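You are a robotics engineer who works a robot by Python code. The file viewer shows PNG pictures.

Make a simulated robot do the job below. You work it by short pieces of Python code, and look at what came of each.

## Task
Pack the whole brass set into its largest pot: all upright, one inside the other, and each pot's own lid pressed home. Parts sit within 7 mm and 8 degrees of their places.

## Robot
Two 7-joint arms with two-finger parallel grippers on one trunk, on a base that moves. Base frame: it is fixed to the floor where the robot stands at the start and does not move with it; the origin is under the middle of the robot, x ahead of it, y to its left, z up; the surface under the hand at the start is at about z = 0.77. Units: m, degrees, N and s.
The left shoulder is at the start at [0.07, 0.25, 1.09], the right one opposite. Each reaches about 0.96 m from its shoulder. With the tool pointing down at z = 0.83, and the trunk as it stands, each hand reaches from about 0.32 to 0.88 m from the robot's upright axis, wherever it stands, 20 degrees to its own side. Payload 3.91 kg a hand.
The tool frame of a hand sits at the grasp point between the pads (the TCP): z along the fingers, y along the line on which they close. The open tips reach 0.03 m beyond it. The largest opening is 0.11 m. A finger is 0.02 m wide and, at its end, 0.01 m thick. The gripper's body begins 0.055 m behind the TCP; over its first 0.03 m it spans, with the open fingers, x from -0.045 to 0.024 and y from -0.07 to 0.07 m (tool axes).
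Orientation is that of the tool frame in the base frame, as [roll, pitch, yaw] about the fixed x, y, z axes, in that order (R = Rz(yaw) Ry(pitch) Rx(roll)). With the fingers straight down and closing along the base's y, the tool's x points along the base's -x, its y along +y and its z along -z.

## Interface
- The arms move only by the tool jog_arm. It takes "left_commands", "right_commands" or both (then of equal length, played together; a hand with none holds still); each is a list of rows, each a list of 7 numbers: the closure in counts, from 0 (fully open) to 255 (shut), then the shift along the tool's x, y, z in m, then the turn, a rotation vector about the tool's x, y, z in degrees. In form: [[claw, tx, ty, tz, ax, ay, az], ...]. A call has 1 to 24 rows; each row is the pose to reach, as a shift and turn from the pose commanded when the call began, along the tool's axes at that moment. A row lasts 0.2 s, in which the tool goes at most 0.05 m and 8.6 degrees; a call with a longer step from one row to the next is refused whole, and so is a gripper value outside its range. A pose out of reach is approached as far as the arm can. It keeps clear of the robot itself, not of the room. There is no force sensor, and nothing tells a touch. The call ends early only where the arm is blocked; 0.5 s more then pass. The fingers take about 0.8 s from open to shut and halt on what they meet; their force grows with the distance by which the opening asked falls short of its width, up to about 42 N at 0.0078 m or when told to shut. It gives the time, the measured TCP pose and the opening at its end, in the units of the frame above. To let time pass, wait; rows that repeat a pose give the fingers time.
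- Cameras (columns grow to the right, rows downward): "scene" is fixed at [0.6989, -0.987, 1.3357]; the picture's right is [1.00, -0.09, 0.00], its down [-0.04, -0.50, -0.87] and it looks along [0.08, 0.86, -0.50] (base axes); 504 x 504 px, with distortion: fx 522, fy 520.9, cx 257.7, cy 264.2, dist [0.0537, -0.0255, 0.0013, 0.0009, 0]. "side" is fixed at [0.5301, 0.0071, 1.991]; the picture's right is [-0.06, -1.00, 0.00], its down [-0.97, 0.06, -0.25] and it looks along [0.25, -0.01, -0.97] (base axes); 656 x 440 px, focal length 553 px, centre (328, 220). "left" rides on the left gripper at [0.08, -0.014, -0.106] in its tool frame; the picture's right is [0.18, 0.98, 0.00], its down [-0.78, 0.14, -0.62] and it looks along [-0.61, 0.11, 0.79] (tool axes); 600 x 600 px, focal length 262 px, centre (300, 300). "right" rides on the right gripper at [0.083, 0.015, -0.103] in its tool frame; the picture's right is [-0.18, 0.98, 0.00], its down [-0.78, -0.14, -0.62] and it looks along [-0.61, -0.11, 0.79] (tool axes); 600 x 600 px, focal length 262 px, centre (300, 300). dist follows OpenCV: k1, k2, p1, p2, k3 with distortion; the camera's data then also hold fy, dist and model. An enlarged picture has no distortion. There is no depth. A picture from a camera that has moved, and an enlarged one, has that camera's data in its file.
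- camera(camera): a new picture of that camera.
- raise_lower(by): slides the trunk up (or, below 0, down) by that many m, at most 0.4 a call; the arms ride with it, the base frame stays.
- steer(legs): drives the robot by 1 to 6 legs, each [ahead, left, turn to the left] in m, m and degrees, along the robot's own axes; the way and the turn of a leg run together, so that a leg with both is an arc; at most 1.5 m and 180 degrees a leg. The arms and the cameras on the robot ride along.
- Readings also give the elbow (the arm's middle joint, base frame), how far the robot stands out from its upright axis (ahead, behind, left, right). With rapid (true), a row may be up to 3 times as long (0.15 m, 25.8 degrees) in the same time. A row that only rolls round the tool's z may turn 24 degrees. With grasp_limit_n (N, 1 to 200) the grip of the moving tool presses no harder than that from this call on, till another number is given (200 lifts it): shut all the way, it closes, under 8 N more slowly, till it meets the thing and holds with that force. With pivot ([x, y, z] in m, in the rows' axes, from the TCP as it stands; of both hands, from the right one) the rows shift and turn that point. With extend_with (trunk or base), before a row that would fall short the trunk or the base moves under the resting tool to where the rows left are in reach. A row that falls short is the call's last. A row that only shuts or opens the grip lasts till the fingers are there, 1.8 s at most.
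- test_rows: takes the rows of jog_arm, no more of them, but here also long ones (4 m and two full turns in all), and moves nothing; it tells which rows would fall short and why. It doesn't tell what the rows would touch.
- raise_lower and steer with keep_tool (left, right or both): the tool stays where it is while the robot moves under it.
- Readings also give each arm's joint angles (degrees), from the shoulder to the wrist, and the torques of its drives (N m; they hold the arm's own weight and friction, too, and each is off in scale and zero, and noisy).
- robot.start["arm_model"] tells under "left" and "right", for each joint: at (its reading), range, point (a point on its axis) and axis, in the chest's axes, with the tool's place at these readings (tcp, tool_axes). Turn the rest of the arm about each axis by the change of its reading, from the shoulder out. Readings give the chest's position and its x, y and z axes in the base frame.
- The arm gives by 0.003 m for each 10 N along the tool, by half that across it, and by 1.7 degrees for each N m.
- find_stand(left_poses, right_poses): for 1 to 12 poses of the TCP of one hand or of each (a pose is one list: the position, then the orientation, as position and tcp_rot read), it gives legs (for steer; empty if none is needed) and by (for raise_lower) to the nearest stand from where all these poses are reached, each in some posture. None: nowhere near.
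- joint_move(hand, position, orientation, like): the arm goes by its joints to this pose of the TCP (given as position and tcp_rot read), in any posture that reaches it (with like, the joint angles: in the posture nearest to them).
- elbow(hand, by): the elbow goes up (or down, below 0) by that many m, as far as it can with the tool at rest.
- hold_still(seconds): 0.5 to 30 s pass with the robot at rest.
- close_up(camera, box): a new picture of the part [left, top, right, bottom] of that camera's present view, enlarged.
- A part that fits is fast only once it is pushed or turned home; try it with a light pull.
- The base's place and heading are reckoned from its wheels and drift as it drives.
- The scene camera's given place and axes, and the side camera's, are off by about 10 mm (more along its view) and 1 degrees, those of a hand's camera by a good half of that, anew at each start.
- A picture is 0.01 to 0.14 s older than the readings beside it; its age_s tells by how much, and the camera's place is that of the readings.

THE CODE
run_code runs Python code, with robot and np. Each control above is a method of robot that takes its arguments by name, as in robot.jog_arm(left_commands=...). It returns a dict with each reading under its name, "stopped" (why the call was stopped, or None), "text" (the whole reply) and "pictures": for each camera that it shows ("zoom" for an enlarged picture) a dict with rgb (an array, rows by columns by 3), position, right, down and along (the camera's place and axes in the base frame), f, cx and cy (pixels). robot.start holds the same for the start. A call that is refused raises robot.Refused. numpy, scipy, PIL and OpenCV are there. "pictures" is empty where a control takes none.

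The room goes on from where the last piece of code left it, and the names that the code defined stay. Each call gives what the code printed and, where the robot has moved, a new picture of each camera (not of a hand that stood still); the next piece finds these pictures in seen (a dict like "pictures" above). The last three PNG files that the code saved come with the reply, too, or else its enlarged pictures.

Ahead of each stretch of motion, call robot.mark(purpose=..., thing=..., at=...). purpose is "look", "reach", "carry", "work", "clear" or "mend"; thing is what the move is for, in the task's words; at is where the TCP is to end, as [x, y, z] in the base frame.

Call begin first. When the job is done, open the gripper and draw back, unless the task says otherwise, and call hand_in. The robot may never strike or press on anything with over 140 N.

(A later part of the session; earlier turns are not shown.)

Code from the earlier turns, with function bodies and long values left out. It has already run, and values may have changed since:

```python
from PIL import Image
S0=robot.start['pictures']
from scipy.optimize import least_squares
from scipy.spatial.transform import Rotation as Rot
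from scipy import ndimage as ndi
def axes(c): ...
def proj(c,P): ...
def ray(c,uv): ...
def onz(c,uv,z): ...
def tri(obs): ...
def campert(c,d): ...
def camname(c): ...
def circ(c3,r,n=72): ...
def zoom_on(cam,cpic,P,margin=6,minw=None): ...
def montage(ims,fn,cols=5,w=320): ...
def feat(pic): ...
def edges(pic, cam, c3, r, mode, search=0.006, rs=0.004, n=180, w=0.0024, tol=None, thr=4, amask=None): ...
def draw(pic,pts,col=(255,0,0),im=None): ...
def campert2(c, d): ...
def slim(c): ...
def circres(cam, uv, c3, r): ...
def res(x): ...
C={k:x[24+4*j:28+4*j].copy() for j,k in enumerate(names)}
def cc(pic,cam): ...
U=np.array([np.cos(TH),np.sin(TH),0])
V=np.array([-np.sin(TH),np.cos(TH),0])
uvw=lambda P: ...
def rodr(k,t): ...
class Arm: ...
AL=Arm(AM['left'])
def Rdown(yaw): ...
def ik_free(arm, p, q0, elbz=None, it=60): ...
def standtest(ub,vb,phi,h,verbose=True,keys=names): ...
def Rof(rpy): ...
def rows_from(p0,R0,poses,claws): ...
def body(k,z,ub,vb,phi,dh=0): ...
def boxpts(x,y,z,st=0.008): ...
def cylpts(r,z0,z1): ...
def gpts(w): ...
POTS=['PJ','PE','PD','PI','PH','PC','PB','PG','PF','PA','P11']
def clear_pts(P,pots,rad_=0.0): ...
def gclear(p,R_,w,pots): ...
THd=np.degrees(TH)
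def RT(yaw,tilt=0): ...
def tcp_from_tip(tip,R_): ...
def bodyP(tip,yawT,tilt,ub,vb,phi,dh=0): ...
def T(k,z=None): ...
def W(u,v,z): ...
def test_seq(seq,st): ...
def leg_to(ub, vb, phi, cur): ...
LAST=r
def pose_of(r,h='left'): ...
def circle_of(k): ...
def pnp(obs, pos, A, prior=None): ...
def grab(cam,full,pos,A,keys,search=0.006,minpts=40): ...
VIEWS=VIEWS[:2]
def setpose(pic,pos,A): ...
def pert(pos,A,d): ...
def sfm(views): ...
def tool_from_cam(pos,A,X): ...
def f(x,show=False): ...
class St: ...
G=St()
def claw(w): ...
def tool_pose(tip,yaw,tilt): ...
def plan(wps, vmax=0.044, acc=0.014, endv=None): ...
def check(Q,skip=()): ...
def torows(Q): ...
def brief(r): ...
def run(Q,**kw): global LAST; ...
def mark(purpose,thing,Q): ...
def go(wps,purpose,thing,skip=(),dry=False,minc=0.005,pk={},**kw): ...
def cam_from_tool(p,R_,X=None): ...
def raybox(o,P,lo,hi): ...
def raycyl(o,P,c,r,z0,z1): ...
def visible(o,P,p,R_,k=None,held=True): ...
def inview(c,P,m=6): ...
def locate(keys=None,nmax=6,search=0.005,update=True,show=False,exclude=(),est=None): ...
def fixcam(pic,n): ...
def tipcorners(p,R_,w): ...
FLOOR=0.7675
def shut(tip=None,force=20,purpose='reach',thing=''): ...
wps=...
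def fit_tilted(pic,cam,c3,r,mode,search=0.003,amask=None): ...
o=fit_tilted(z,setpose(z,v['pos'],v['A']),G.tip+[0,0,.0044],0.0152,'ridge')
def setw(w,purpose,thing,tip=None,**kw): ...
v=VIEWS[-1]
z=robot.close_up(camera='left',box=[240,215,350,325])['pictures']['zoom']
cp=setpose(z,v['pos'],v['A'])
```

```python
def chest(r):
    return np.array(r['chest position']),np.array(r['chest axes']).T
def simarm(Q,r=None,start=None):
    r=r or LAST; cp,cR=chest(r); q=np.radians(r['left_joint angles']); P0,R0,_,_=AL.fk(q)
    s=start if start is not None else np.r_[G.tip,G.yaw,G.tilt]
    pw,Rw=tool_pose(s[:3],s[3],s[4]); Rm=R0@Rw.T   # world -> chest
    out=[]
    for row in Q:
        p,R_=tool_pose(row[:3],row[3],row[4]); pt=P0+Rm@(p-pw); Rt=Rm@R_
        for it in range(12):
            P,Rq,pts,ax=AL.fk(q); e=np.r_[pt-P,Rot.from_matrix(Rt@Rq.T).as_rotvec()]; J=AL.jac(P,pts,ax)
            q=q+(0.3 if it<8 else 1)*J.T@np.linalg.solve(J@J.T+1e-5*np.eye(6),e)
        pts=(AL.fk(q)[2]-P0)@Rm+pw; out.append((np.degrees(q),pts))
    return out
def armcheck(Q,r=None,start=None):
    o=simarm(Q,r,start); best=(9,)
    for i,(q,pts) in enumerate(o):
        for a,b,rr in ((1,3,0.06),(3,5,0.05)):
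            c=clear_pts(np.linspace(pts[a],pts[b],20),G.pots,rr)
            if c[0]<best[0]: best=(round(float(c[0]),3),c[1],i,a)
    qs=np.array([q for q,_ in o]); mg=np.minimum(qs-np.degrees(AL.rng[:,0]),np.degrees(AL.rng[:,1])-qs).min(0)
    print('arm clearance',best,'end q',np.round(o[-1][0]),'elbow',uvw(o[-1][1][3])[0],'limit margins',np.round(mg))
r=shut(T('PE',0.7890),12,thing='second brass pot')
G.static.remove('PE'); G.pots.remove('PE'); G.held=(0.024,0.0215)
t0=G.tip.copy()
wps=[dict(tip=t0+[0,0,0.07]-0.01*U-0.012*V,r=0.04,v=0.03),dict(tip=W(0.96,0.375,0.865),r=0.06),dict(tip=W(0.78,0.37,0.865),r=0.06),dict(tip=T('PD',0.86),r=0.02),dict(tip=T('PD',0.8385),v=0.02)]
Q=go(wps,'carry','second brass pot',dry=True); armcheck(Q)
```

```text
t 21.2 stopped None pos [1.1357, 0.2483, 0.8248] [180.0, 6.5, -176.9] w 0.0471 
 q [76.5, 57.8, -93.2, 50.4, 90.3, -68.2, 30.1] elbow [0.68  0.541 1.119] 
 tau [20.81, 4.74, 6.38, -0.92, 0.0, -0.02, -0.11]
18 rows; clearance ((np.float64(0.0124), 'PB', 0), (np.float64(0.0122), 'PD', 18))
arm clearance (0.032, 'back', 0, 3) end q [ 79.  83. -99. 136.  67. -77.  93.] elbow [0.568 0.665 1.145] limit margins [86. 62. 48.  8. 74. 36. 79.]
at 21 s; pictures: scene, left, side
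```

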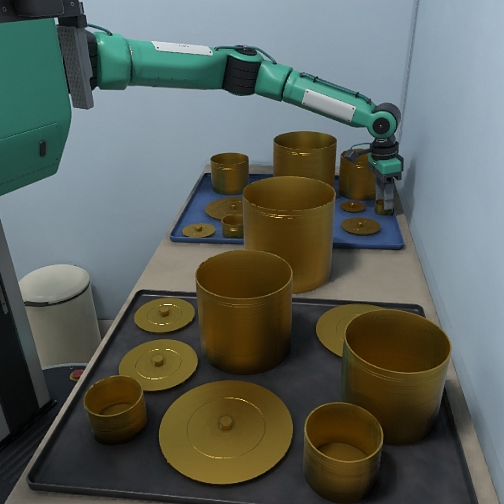

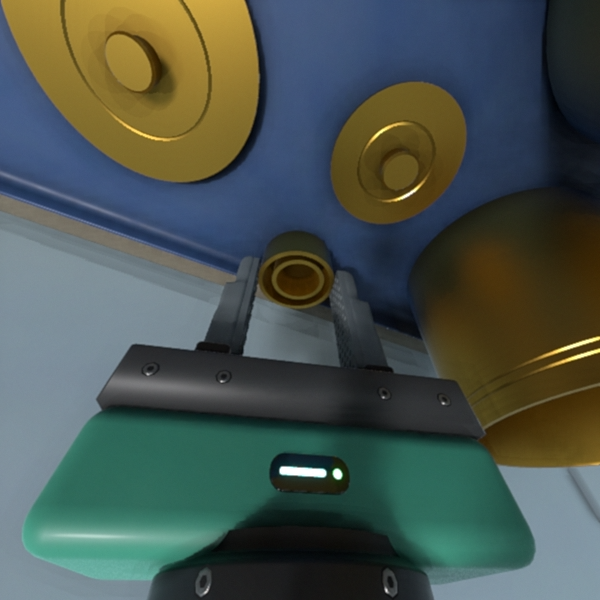

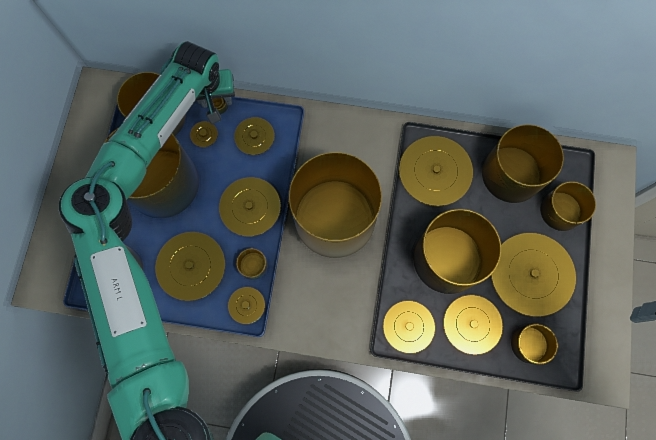

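```python
r=go(wps,'carry','second brass pot')
locate(show=False);
v=VIEWS[-1]; z=robot.close_up(camera='left',box=[230,195,360,325])['pictures']['zoom']; cp=setpose(z,v['pos'],v['A'])
o=fit_tilted(z,cp,G.tip+[0,0,.005],0.0227,'ridge'); print(o,o[0]-G.tip)
o2=fit_tilted(z,cp,G.tip+[0,0,.003],0.0152,'ridge'); print(o2,o2[0]-G.tip)
Image.fromarray(z['rgb']).save('m1.png')
```

```text
18 rows; clearance ((np.float64(0.0124), 'PB', 0), (np.float64(0.0122), 'PD', 18))
t 25.2 stopped None pos [0.7409, 0.1669, 0.8741] [179.8, 6.8, -176.9] w 0.0471 
 q [76.9, 82.9, -97.3, 136.2, 66.8, -77.7, 93.4] elbow [0.562 0.663 1.156] 
 tau [8.7, 3.81, 6.5, 1.6, -0.05, -0.03, -0.14]
locate {'La': (152, 0.19), 'PD': (86, 0.59), 'Lb': (151, 0.2)} 
 tip [0.7499 0.1688 0.8384] err mm [-0.9 -2.9 -0.1] rot [0.15 0.17 0.05] sig [0.09 0.1  0.08] world-read [ 5.4  1.7 -5.9]
(array([0.75041339, 0.16877729, 0.8432041 ]), array([-0.32300946, -0.01943496]), 146, array([0.75029417, 0.16875666, 0.02273456])) [ 5.07396127e-04 -4.33207647e-05  4.84036687e-03]
(array([0.74998215, 0.16980287, 0.84170567]), array([-0.01904556,  0.00651376]), 180, array([0.75027766, 0.16986314, 0.0152434 ])) [7.61572324e-05 9.82261292e-04 3.34193397e-03]
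at 25 s; pictures: scene, left, side, m1.png
```

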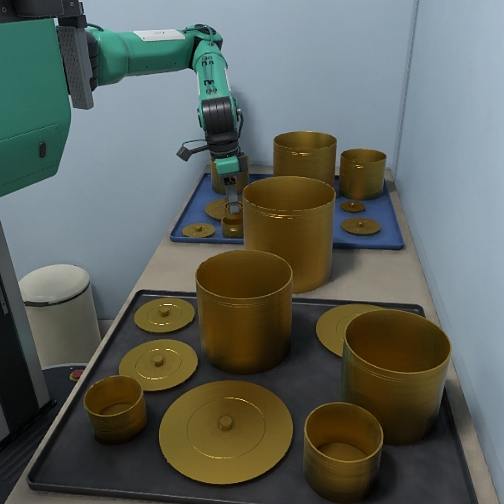

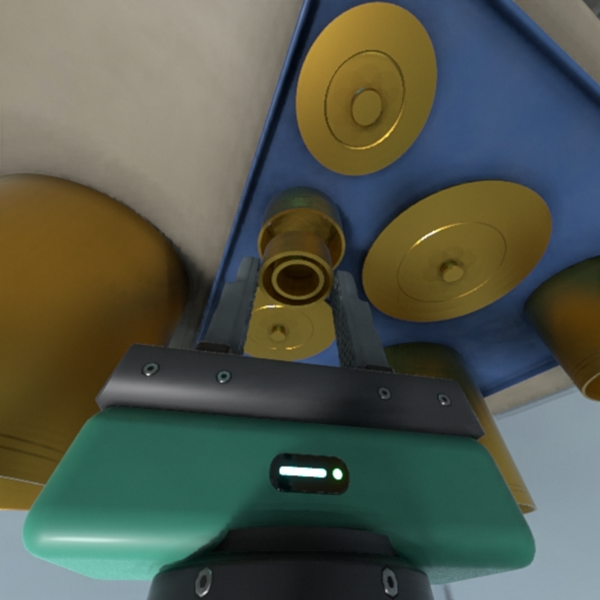

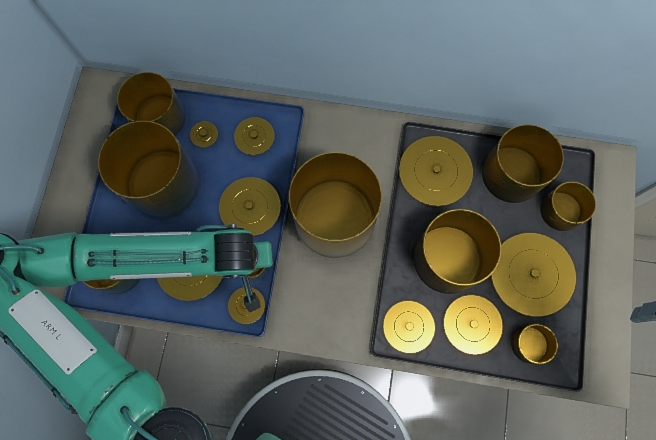

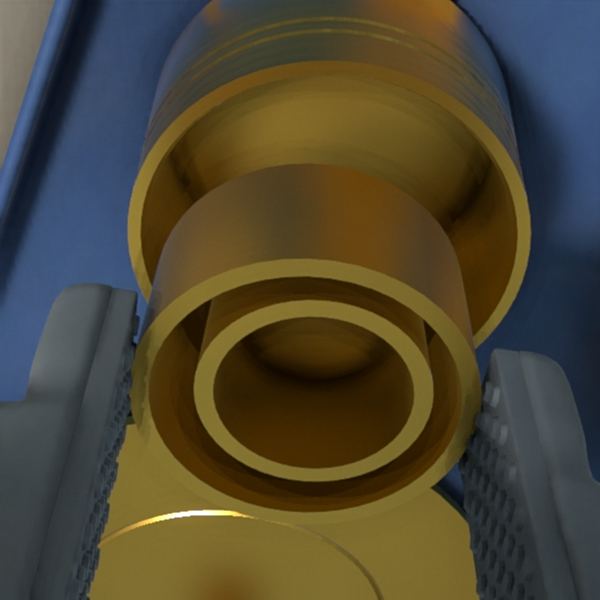

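```python
d=np.array([-0.0004,-0.0003,0])
r=go([dict(tip=T('PD',0.832)+d,r=0.004,v=0.012),dict(tip=T('PD',0.8066)+d,v=0.012)],'carry','second brass pot',skip=('PD',))
locate(keys=['La','Lb']);
if np.linalg.norm(G.err[:2])<0.002 and G.err[2]<0.0015:
    r=setw(0.056,'clear','second brass pot'); G.held=None
    locate(keys=['La','Lb','PD']);
    v=VIEWS[-1]; z=robot.close_up(camera='left',box=[230,195,360,325])['pictures']['zoom']; cp=setpose(z,v['pos'],v['A'])
    print(fit_tilted(z,cp,T('PD',0.797),0.0227,'ridge',search=0.004),'\n',fit_tilted(z,cp,T('PD',0.795),0.0152,'ridge',search=0.004),C['PD'])
    Image.fromarray(z['rgb']).save('m1.png')
```

```text
4 rows; clearance ((np.float64(0.0521), 'P11', 0), (np.float64(0.0953), 'P11', 0))
t 26.3 stopped None pos [0.7409, 0.1713, 0.844] [179.8, 6.8, -176.9] w 0.0471 
 q [73.6, 81.9, -100.3, 134.1, 62.0, -73.5, 94.3] elbow [0.563 0.657 1.148] 
 tau [8.04, 4.9, 6.38, 2.58, -0.18, -0.15, -0.09]
locate {'La': (148, 0.17), 'Lb': (133, 0.26)} 
 tip [0.7501 0.1729 0.8074] err mm [-0.3  1.5  0.8] rot [0.08 0.22 0.07] sig [0.15 0.11 0.11] world-read [ 5.6  1.4 -6.8]
t 27.2 stopped None pos [0.7409, 0.1712, 0.8441] [179.8, 6.7, -176.9] w 0.056 
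 q [73.6, 81.9, -100.2, 134.0, 62.1, -73.5, 94.3] elbow [0.563 0.657 1.148] 
 tau [8.64, 4.77, 6.14, 2.27, -0.08, -0.11, -0.1]
locate {'La': (148, 0.31), 'PD': (117, 0.64), 'Lb': (121, 0.21)} 
 tip [0.75   0.1727 0.8072] err mm [-0.  -0.2 -0.2] rot [0.13 0.33 0.06] sig [0.07 0.07 0.04] world-read [ 5.6  1.3 -7.1]
(array([0.75035678, 0.17254487, 0.79685786]), array([ 0.06286359, -0.07110857]), 180, array([0.75024214, 0.17252832, 0.02266962])) 
 (array([0.75026665, 0.17367916, 0.79490534]), array([-0.00548305, -0.00540807]), 180, array([0.7501946 , 0.17366441, 0.01519045])) [0.75076963 0.17168668 0.80481928 0.03104331]
at 27 s; pictures: scene, left, side, m1.png
```

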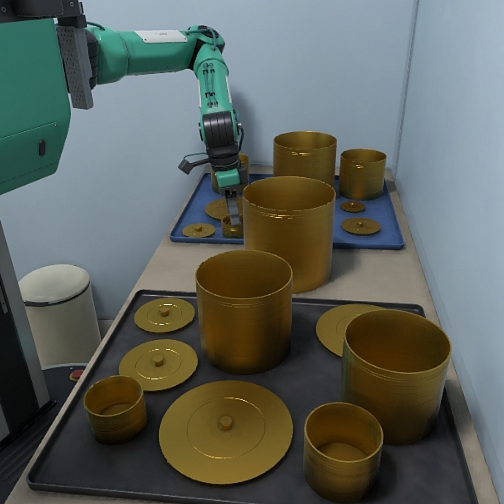

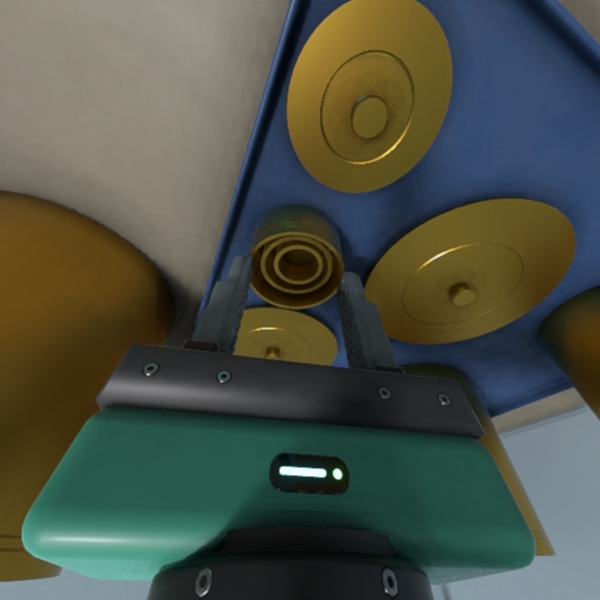

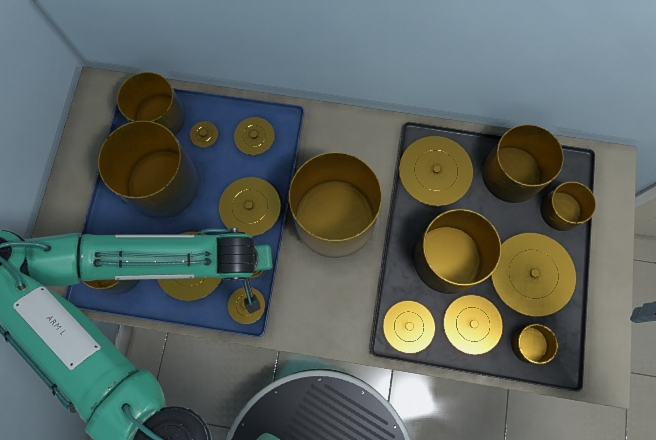

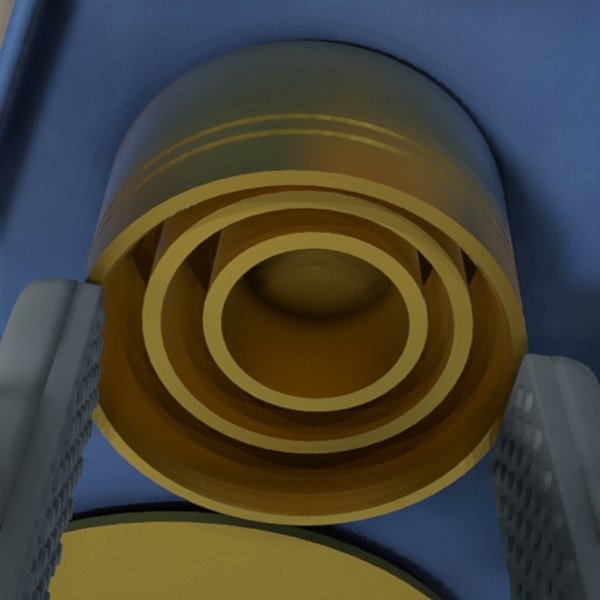

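```python
t0=G.tip.copy()
wps=[dict(tip=t0+[0,0,0.075],r=0.05,w=0.05),dict(tip=W(0.82,0.375,0.895),yaw=225,w=0.04,r=0.06),dict(tip=T('Ld',0.895)-0.012*V,yaw=290,w=0.032,r=0.03),dict(tip=T('Ld',0.862)-0.003*V,v=0.02)]
Q=go(wps,'reach','lid of the third pot',skip=('PD',),dry=True); armcheck(Q)
r=go(wps,'reach','lid of the third pot',skip=('PD',))
locate(show=True);
print(min(gclear(*tool_pose(T('Ld',z),290,7),0.032,G.pots) for z in np.linspace(0.777,0.86,12)))
```

```text
21 rows; clearance ((np.float64(0.0264), 'PA', 21), (9,))
arm clearance (0.075, 'back', 20, 3) end q [ 81.  68. -91.  68.  85. -86. 133.] elbow [0.652 0.596 1.139] limit margins [86. 62. 47.  8. 79. 26. 39.]
21 rows; clearance ((np.float64(0.0264), 'PA', 21), (9,))
t 32.8 stopped None pos [1.0672, 0.2766, 0.8992] [179.9, 7.1, -81.9] w 0.0345 
 q [81.4, 67.9, -90.4, 68.7, 84.8, -85.7, 133.1] elbow [0.64  0.596 1.148] 
 tau [17.16, 4.06, 8.0, -0.55, -0.03, -0.17, -0.11]
locate {'Ld': (180, 0.49), 'Lc': (100, 0.18), 'Le': (95, 0.18), 'Lb': (129, 0.19)} 
 tip [1.0726 0.2801 0.8627] err mm [0.1 1.1 0.7] rot [ 0.19  0.04 -0.01] sig [0.08 0.09 0.07] world-read [ 5.9 -0.2 -6.7]
(np.float64(0.013096168202553134), 'PB')
at 33 s; pictures: scene, left, side, m1.png
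```

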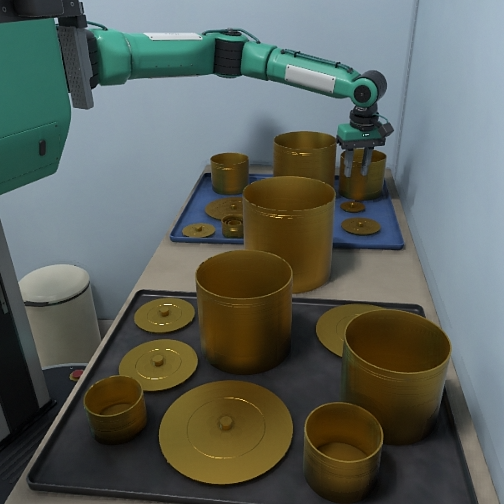

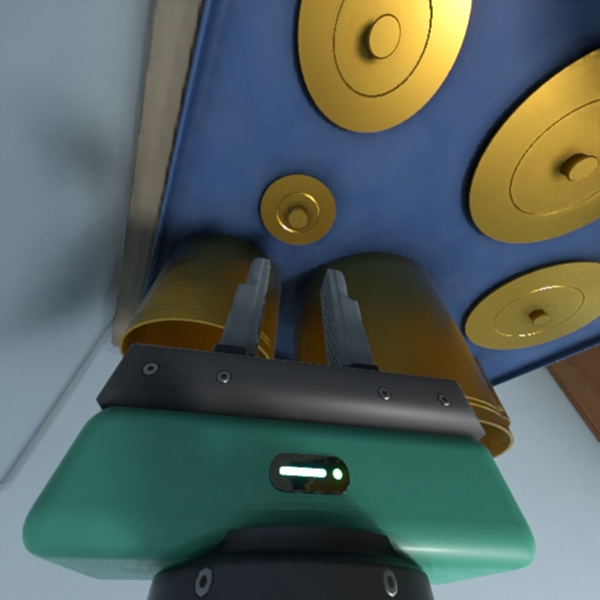

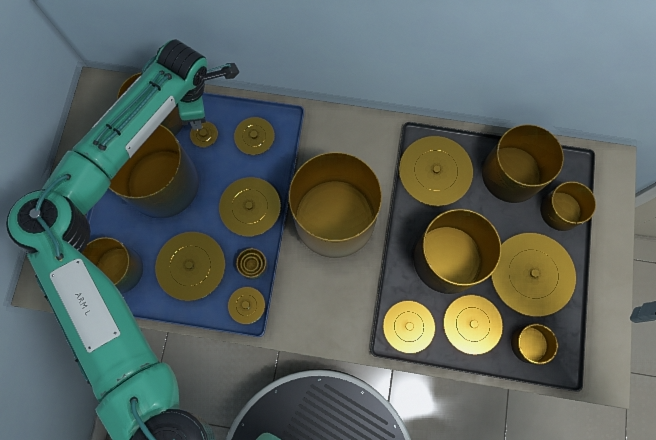

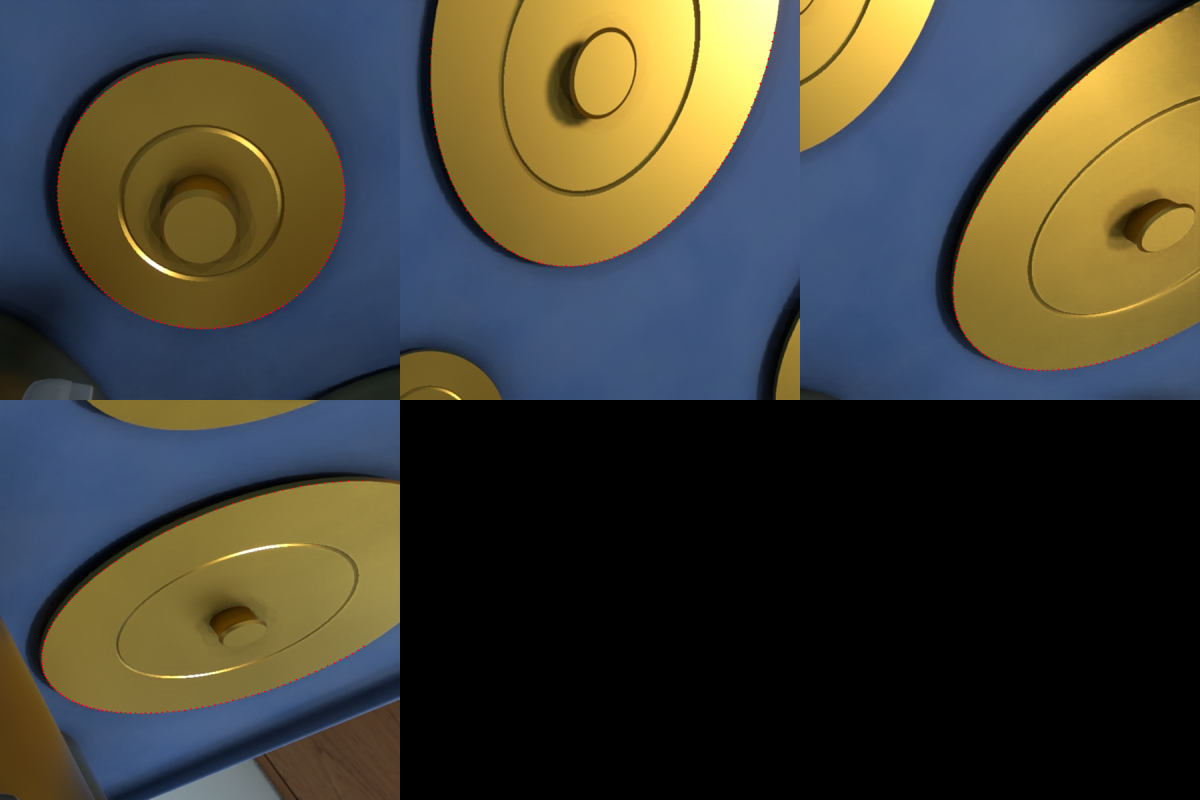

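```python
r=go([dict(tip=T('Ld',0.7772)-0.001*V,v=0.02)],'reach','lid of the third pot',pk=dict(acc=0.010))
locate();
if np.linalg.norm(G.tip[:2]-C['Ld'][:2])<0.003 and G.tip[2]<0.779:
    r=shut(None,30,thing='lid of the third pot')
    locate(exclude=('Ld',));
    v=VIEWS[-1]; z=robot.close_up(camera='left',box=[220,185,380,345])['pictures']['zoom']; cp=setpose(z,v['pos'],v['A'])
    o=fit_tilted(z,cp,T('Ld'),C['Ld'][3],'step'); print(o,o[0]-G.tip)
    Image.fromarray(z['rgb']).save('m1.png')
```

```text
6 rows; clearance ((np.float64(0.0141), 'PB', 6), (9,))
t 34.3 stopped None pos [1.0677, 0.2774, 0.8138] [179.9, 7.1, -81.9] w 0.0315 
 q [75.9, 64.8, -95.0, 64.0, 86.9, -76.0, 132.4] elbow [0.652 0.581 1.124] 
 tau [18.26, 6.0, 7.32, -0.34, -0.17, -0.11, -0.09]
locate {'Lc': (93, 0.25), 'Ld': (109, 0.41)} 
 tip [1.073 0.281 0.777] err mm [ 0.1  0.  -0.2] rot [0.23 0.24 0.02] sig [0.18 0.15 0.07] world-read [ 5.9 -0.1 -7. ]
t 35.6 stopped None pos [1.0677, 0.2772, 0.8136] [179.6, 7.1, -81.9] w 0.0158 
 q [75.8, 64.7, -94.9, 63.8, 87.1, -76.2, 132.2] elbow [0.656 0.576 1.118] 
 tau [17.53, 4.77, 7.87, -0.66, -0.02, -0.16, -0.09]
locate {'Lc': (93, 0.16)} 
 tip [1.0728 0.2804 0.7772] err mm [-0.3 -0.6  0.2] rot [0.06 0.02 0.  ] sig [0.5  0.45 0.5 ] world-read [ 5.6 -0.4 -6.6]
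(array([1.07263078, 0.28248862, 0.77514923]), array([-0.47654838, -0.03623429]), 138, array([1.0725596 , 0.28285449, 0.03302057])) [-0.00013737  0.00204405 -0.00204023]
at 36 s; pictures: scene, left, side, m1.png
```

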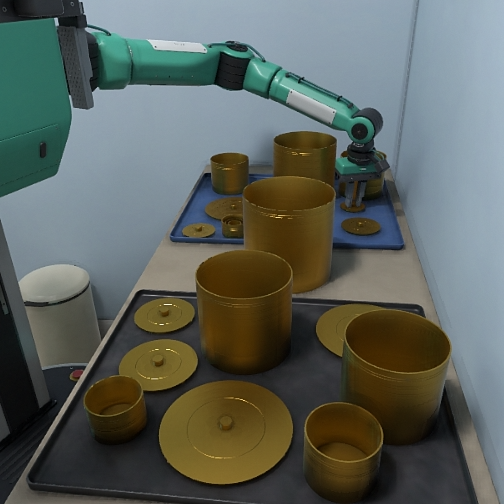

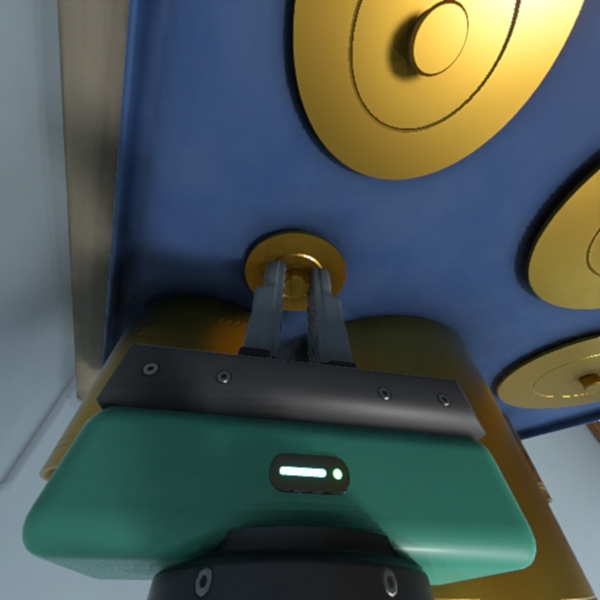

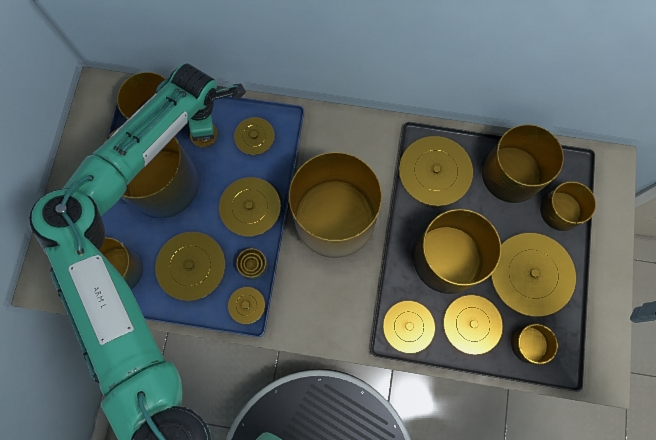

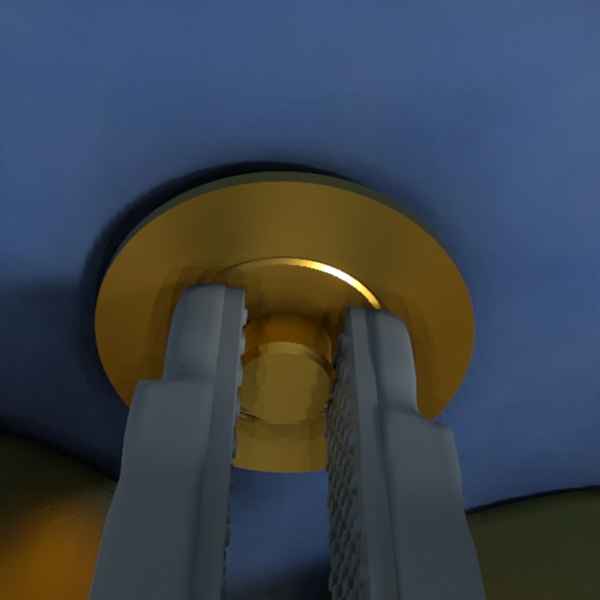

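```python
def set_off(c3):
    p,R_=G.meas; G.lid=R_.T@(np.array(c3)-(p+0.03*R_[:,2]))
def tip_for(c3,yaw=None,tilt=None):
    return np.array(c3)-RT((G.yaw if yaw is None else yaw)+THd,G.tilt if tilt is None else tilt)@G.lid
def meas_lid(k,save=None,search=0.003,cam_est=None):
    v=VIEWS[-1]; p,R_=G.meas; c3=p+0.03*R_[:,2]+R_@G.lid
    full=seen['left'] if 'left' in seen else S0['left']; cp=setpose(S0['left'],v['pos'],v['A'])
    P=circ(c3,C[k][3],180); pots=G.pots; G.pots=[]; ok=inview(cp,P)&visible(v['pos'],P,p,R_,held=False); G.pots=pots
    ok=ndi.binary_erosion(np.tile(ok,3),iterations=2)[180:360]
    z=zoom_on('left',cp,P[ok],margin=16); cz=setpose(z,v['pos'],v['A'])
    o=fit_tilted(z,cz,c3,C[k][3],'step',search=search,amask=lambda a:ok*1.0)
    print('lid',k,np.round(o[0],4),'tilt',np.round(o[1],2),o[2],'of',ok.sum(),'in tool mm',np.round(1000*R_.T@(o[0]-p-0.03*R_[:,2]),2))
    if save: Image.fromarray(draw(z,proj(cz,circ(o[0],C[k][3]))-0.5)).save(save)
    return o
set_off(o[0]); print(G.lid)
G.static.remove('Ld'); G.held=(0.035,0.010)
t0=G.tip.copy(); tg=tip_for(T('PD',0.8078+0.014),195)
wps=[dict(tip=t0+[0,0,0.10]-0.006*V,r=0.04,v=0.03),dict(tip=W(0.87,0.38,0.89),yaw=240,r=0.06),dict(tip=tg+[0,0,0.05],yaw=195,r=0.04),dict(tip=tg,v=0.02)]
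Q=go(wps,'carry','lid of the third pot',dry=True); armcheck(Q)
r=go(wps,'carry','lid of the third pot')
locate(); o=meas_lid('Ld','m1.png'); print('lid-pot mm',(o[0]-C['PD'][:3])*1000)
```

```text
[-0.00177757 -0.00013971  0.00227602]
23 rows; clearance ((np.float64(0.0147), 'PB', 0), (np.float64(0.009), 'PD', 23))
arm clearance (0.047, 'PA', 0, 3) end q [  78.   83. -101.  136.   65.  -76.   94.] elbow [0.57  0.663 1.141] limit margins [84. 63. 46.  7. 77. 28. 39.]
23 rows; clearance ((np.float64(0.0147), 'PB', 0), (np.float64(0.009), 'PD', 23))
t 40.6 stopped None pos [0.7385, 0.172, 0.8602] [179.6, 6.7, -176.7] w 0.0158 
 q [75.6, 82.7, -99.0, 135.5, 64.5, -75.8, 94.0] elbow [0.561 0.658 1.153] 
 tau [8.77, 4.82, 6.62, 2.18, -0.02, -0.11, -0.17]
locate {'La': (158, 0.16), 'Lb': (157, 0.22)} 
 tip [0.7478 0.1722 0.8235] err mm [-0.9  0.5 -0.3] rot [0.19 0.27 0.18] sig [0.19 0.12 0.11] world-read [ 5.8 -0.1 -6.9]
lid Ld [0.7497 0.1722 0.8215] tilt [0.64 0.17] 86 of 109 in tool mm [-1.67 -0.09  2.19]
lid-pot mm [-1.07989801  0.5433298  16.69387836]
at 41 s; pictures: scene, left, side, m1.png
```

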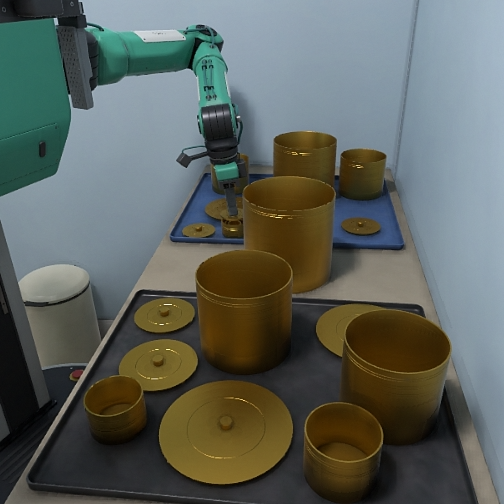

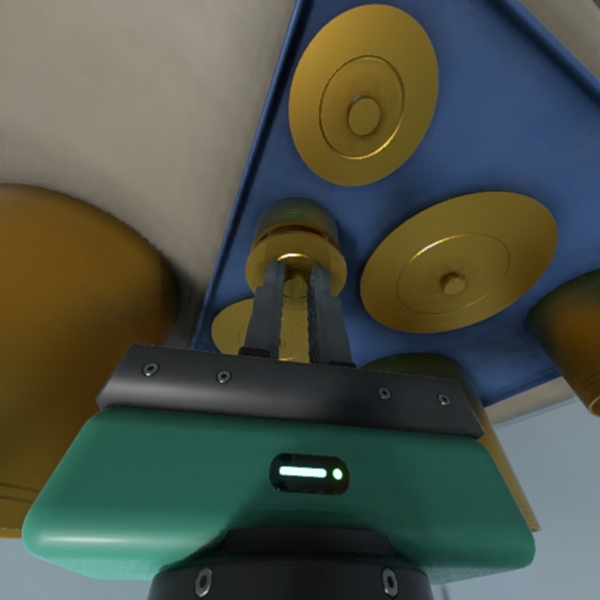

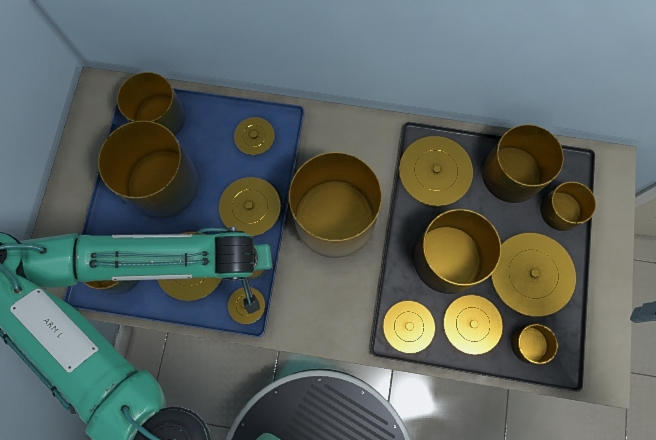

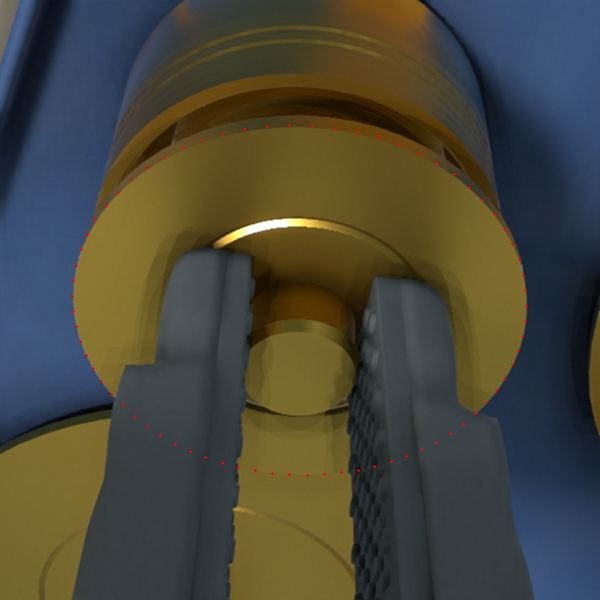

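```python
set_off(o[0])
r=go([dict(tip=tip_for(T('PD',0.8175)),r=0.002,v=0.008),dict(tip=tip_for(T('PD',0.8078)),v=0.006)],'carry','lid of the third pot',skip=('PD',))
locate(update=False); o=meas_lid('Ld','m1.png'); print('lid-pot mm',(o[0]-C['PD'][:3])*1000)
z=zoom_on('scene',fixcam(S0['scene'],'scene'),circ(C['PD'][:3],0.04)); Image.fromarray(z['rgb']).resize((900,900)).save('m2.png')
```

```text
3 rows; clearance ((np.float64(0.055), 'P11', 1), (np.float64(0.0873), 'P11', 1))
t 42.3 stopped None pos [0.739, 0.17, 0.8461] [179.8, 6.9, -176.9] w 0.0158 
 q [74.0, 81.8, -99.8, 134.5, 62.5, -74.2, 94.5] elbow [0.565 0.658 1.149] 
 tau [7.42, 5.02, 5.76, 2.46, 0.06, -0.09, -0.08]
locate {'La': (154, 0.18), 'Lb': (170, 0.26)} 
 tip [0.7491 0.1711 0.8096] err mm [ 0.3 -0.6 -0.1] rot [0.16 0.16 0.1 ] sig [0.16 0.11 0.11] world-read [ 6.6  0.9 -6.7]
lid Ld [0.7511 0.1711 0.8076] tilt [0.25 0.04] 93 of 109 in tool mm [-1.71 -0.1   2.21]
lid-pot mm [ 0.33270215 -0.56500469  2.82342785]
at 42 s; pictures: scene, left, side, m1.png, m2.png
```

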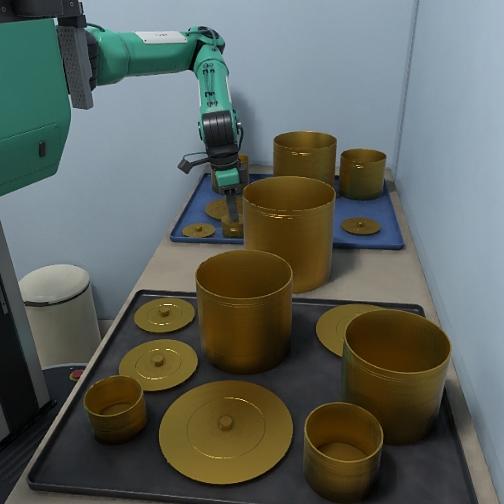

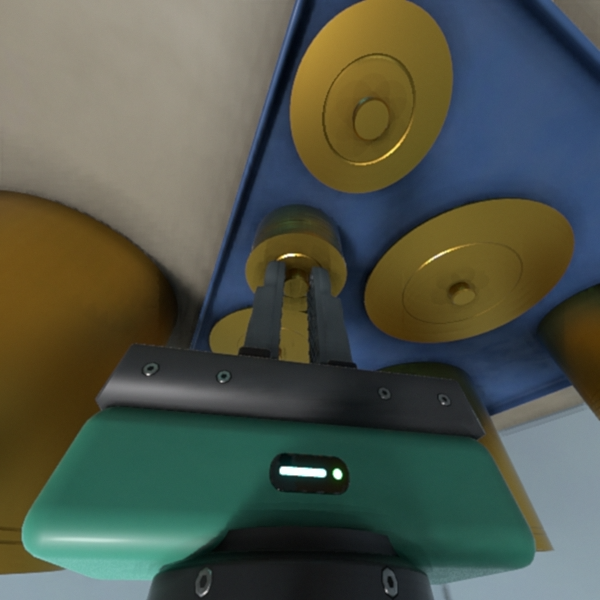

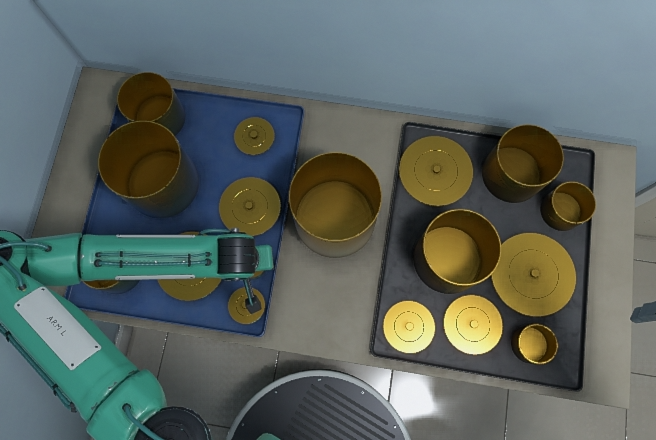

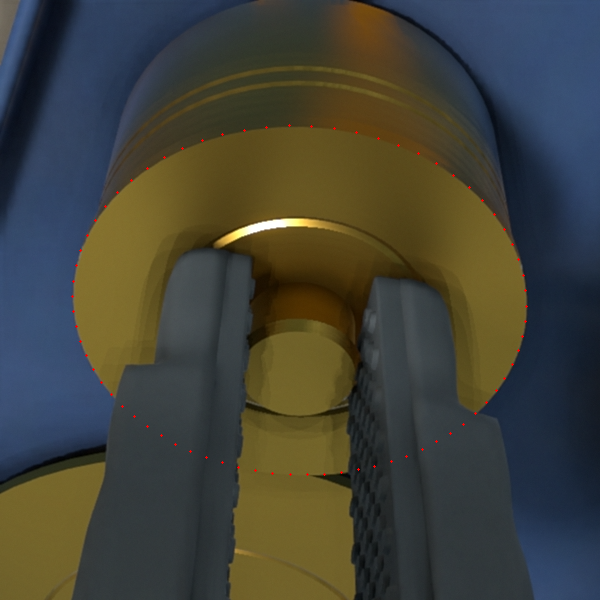

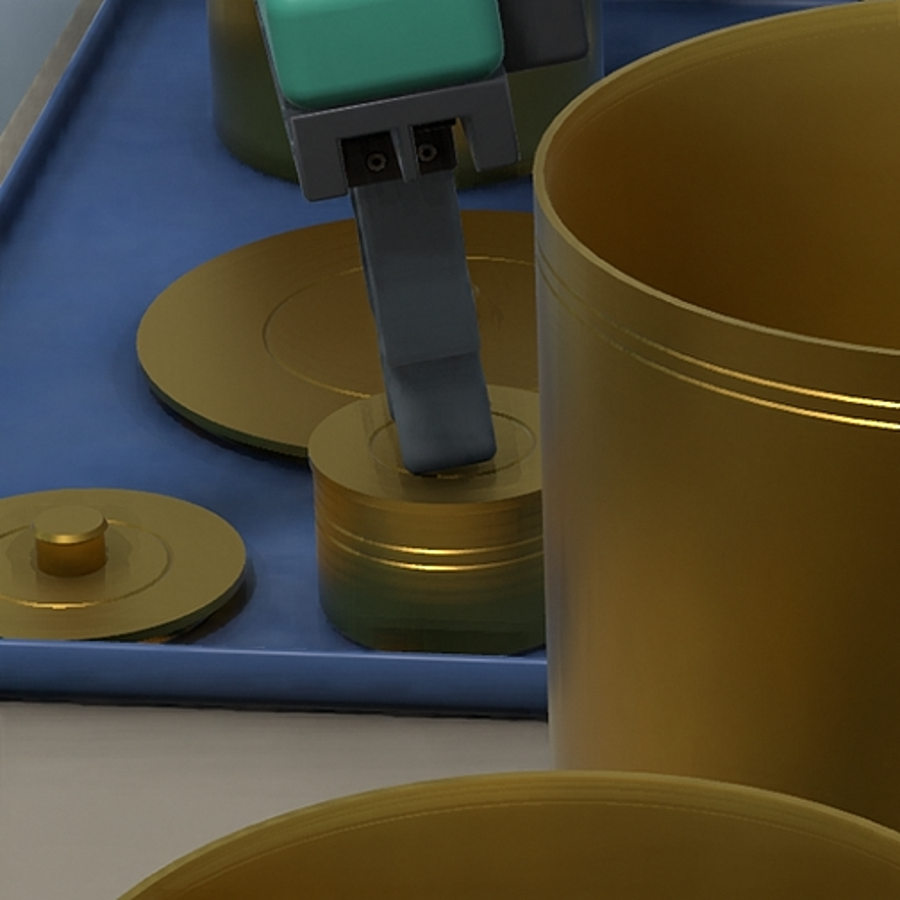

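```python
seat=G.tip.copy()
def rowsz(base,dzs): return np.array([np.r_[base+[0,0,d],G.yaw,G.tilt,G.w] for d in dzs])
Q=rowsz(seat,[-0.003,-0.0055,-0.007]); mark('work','lid of the third pot',Q); r=run(Q)
locate(update=False); o=meas_lid('Ld'); print('lid-pot mm',(o[0]-C['PD'][:3])*1000)
if not r['stopped']:
    Q=rowsz(seat,[-0.002,0.004,0.010,0.014]); mark('carry','third brass pot, closed',Q); r=run(Q)
    locate(update=True); o=meas_lid('Ld','m1.png'); print('lid-pot mm',(o[0]-C['PD'][:3])*1000)
z=zoom_on('scene',fixcam(S0['scene'],'scene'),circ(C['PD'][:3],0.04)); Image.fromarray(z['rgb']).resize((900,900)).save('m2.png')
```

```text
t 43.1 stopped None pos [0.7389, 0.1698, 0.8457] [179.7, 7.1, -176.8] w 0.0158 
 q [73.7, 81.6, -99.7, 134.3, 62.2, -74.2, 94.7] elbow [0.567 0.655 1.145] 
 tau [2.9, 2.58, 2.25, 0.84, 0.48, 0.47, -0.12]
locate {'La': (153, 0.15), 'Lb': (166, 0.25)} 
 tip [0.7491 0.171  0.8093] err mm [ 0.3 -0.7  6.5] rot [0.23 0.   0.17] sig [0.15 0.11 0.11] world-read [ 6.6  0.9 -6.6]
lid Ld [0.7511 0.171  0.8075] tilt [ 0.18 -0.04] 93 of 109 in tool mm [-1.7  -0.07  1.98]
lid-pot mm [ 0.29134426 -0.65865887  2.69931307]
t 44.4 stopped None pos [0.7406, 0.1704, 0.8611] [179.7, 6.7, -176.7] w 0.0158 
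 q [75.0, 82.6, -98.0, 135.3, 64.8, -76.0, 93.7] elbow [0.561 0.66  1.15 ] 
 tau [8.71, 4.38, 6.65, 2.27, -0.09, -0.23, -0.06]
locate {'La': (158, 0.17), 'Lb': (157, 0.21)} 
 tip [0.75   0.1716 0.8243] err mm [ 1.1 -0.1  0.5] rot [0.19 0.29 0.16] sig [0.17 0.12 0.11] world-read [ 5.9  0.9 -7. ]
lid Ld [0.7519 0.1716 0.8225] tilt [ 0.68 -0.07] 89 of 109 in tool mm [-1.66 -0.08  1.96]
lid-pot mm [ 1.10518139 -0.04009002 17.68907663]
at 44 s; pictures: scene, left, side, m1.png, m2.png
```

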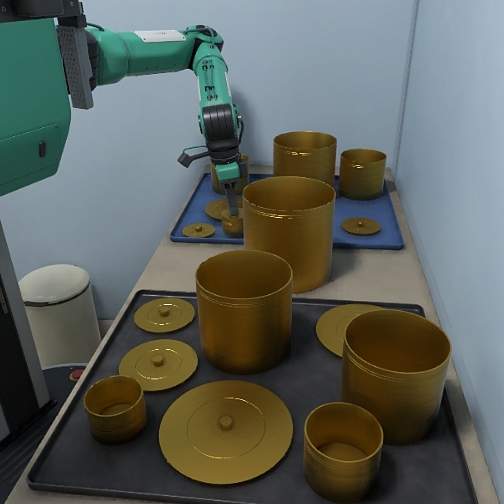

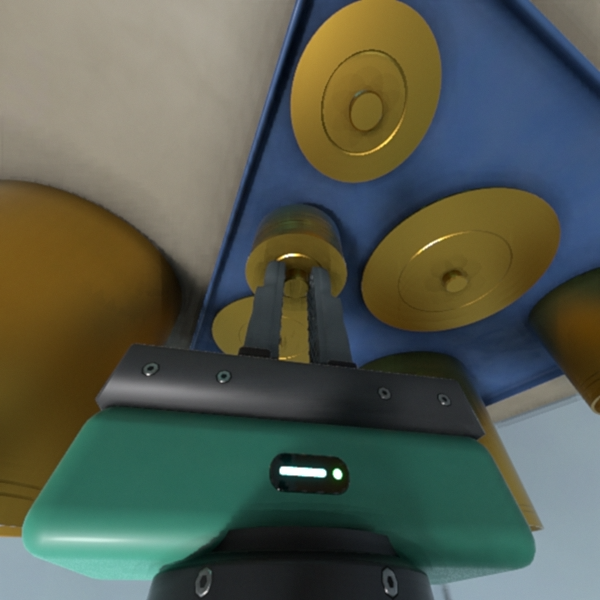

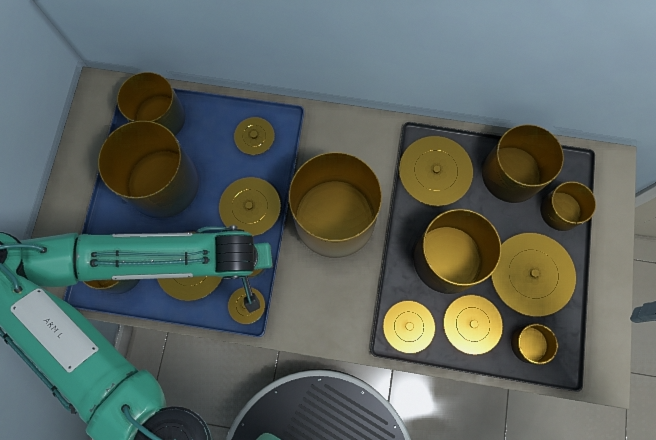

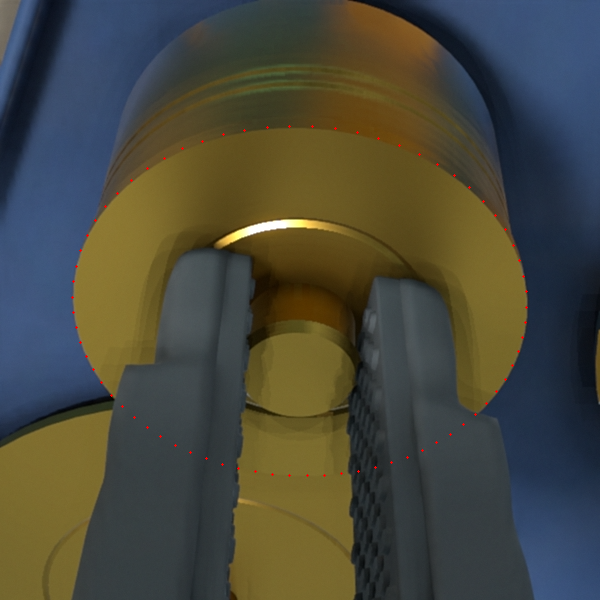

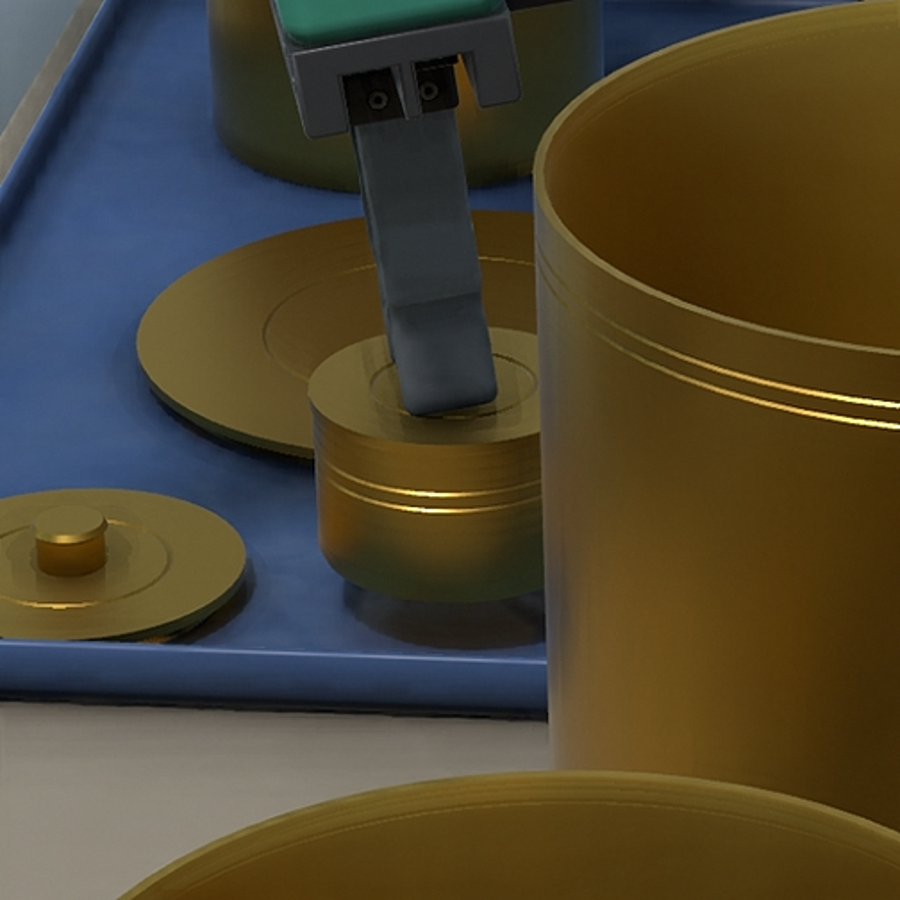

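```python
set_off(o[0]); G.pots.remove('PD'); G.static.remove('PD'); G.held=(0.033,0.0425)
HT={k:C[k][2]-FLOOR for k in POTS}; HT['P11']=C['P11'][2]-0.7633
def base_now(r=None):
    b=(r or LAST)['robot x, y, heading']; return np.array([b[0]+G.off[0],b[1]+G.off[1],b[2]+G.hoff])
G.hoff=-0.2; G.off=np.array([0.0060,0.0003,-0.0066])
def drive(dv,purpose,thing,du=0.0):
    global LAST
    b0=np.array(LAST['robot x, y, heading']); h=np.radians(b0[2]+G.hoff); d=dv*V+du*U
    leg=[float(np.cos(h)*d[0]+np.sin(h)*d[1]),float(-np.sin(h)*d[0]+np.cos(h)*d[1]),0.0]
    robot.mark(purpose=purpose,thing=thing,at=[round(float(v),4) for v in tool_pose(G.tip+d,G.yaw,G.tilt)[0]-G.off])
    r=robot.steer(legs=[leg]); LAST=r; brief(r); b1=np.array(r['robot x, y, heading']); print(b0,b1,r['text'] if r['stopped'] else '')
    dth=b1[2]-b0[2]; Rz=Rot.from_euler('z',dth,degrees=True).as_matrix()
    G.tip=Rz@(G.tip-G.off-np.r_[b0[:2],0])+np.r_[b1[:2],0]+G.off; G.yaw+=dth; G.stand+=1
    print('base uv',uvw(np.r_[base_now()[:2],0])[0,:2],'phi',base_now()[2]-THd)
    return r
t0=G.tip.copy(); tg=tip_for(T('PI',0.885),160)+0.24*V
wps=[dict(tip=t0+[0,0,0.065]-0.004*U,r=0.04,v=0.03),dict(tip=W(0.672,0.16,0.895),yaw=175,r=0.08),dict(tip=tg,yaw=160)]
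Q=go(wps,'carry','third brass pot, closed',dry=True); armcheck(Q)
Qs=np.array([np.r_[tg-s*V,160,7,0] for s in np.linspace(0,0.24,9)]); sv=G.tip.copy(),G.yaw; G.tip=tg; G.yaw=160; print(check(Qs)); G.tip,G.yaw=sv
```

```text
16 rows; clearance ((np.float64(0.0511), 'P11', 7), (np.float64(0.0364), 'P11', 7))
arm clearance (0.115, 'leftwall', 1, 1) end q [ 83.  20. -92. 117.  75. -90.  99.] elbow [0.758 0.288 1.113] limit margins [87. 43. 50.  5. 89. 25. 70.]
((np.float64(0.0629), 'PI', 9), (np.float64(0.0217), 'PI', 6))
at 44 s; pictures: none, as the robot has not moved
```

```python
r=go(wps,'carry','third brass pot, closed')
r=drive(-0.24,'carry','third brass pot, closed')
locate(search=0.009,show=True); o=meas_lid('Ld'); print('lid-pot mm',(o[0]-C['PI'][:3])*1000)
```

```text
16 rows; clearance ((np.float64(0.0511), 'P11', 7), (np.float64(0.0364), 'P11', 7))
t 48.6 stopped None pos [0.5878, -0.1825, 0.9227] [-179.9, 6.7, 147.9] w 0.0158 
 q [84.5, 19.8, -93.9, 117.5, 75.9, -88.4, 99.7] elbow [0.752 0.29  1.131] 
 tau [20.81, 0.07, 8.71, 0.81, -0.12, -0.14, -0.14]
t 50.7 stopped None pos [0.5419, -0.4177, 0.9232] [179.9, 6.5, 148.3] w 0.0158 
 q [84.5, 19.8, -93.9, 117.4, 75.9, -88.4, 99.7] elbow [0.753 0.049 1.134] 
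 tau [21.22, -0.06, 8.39, 1.05, -0.11, -0.25, -0.13]
[  0.2149   0.0656 -33.6   ] [  0.171   -0.1711 -33.1   ] 
base uv [ 0.209 -0.129] phi -21.044008601787915
locate {'Lr2': (180, 0.29), 'PI': (93, 0.39), 'Lr1': (69, 0.21)} 
 tip [ 0.5461 -0.4189  0.8857] err mm [-5.9 -1.7 -1. ] rot [ 0.28  0.29 -0.33] sig [0.12 0.14 0.11] world-read [ 1.3  0.6 -7.7]
lid Ld [ 0.5478 -0.42    0.8839] tilt [ 0.31 -0.32] 90 of 108 in tool mm [-1.84 -0.1   2.12]
lid-pot mm [ 3.46452435 -0.73474323 61.31013578]
at 51 s; pictures: scene, right, left, side, m1.png
```

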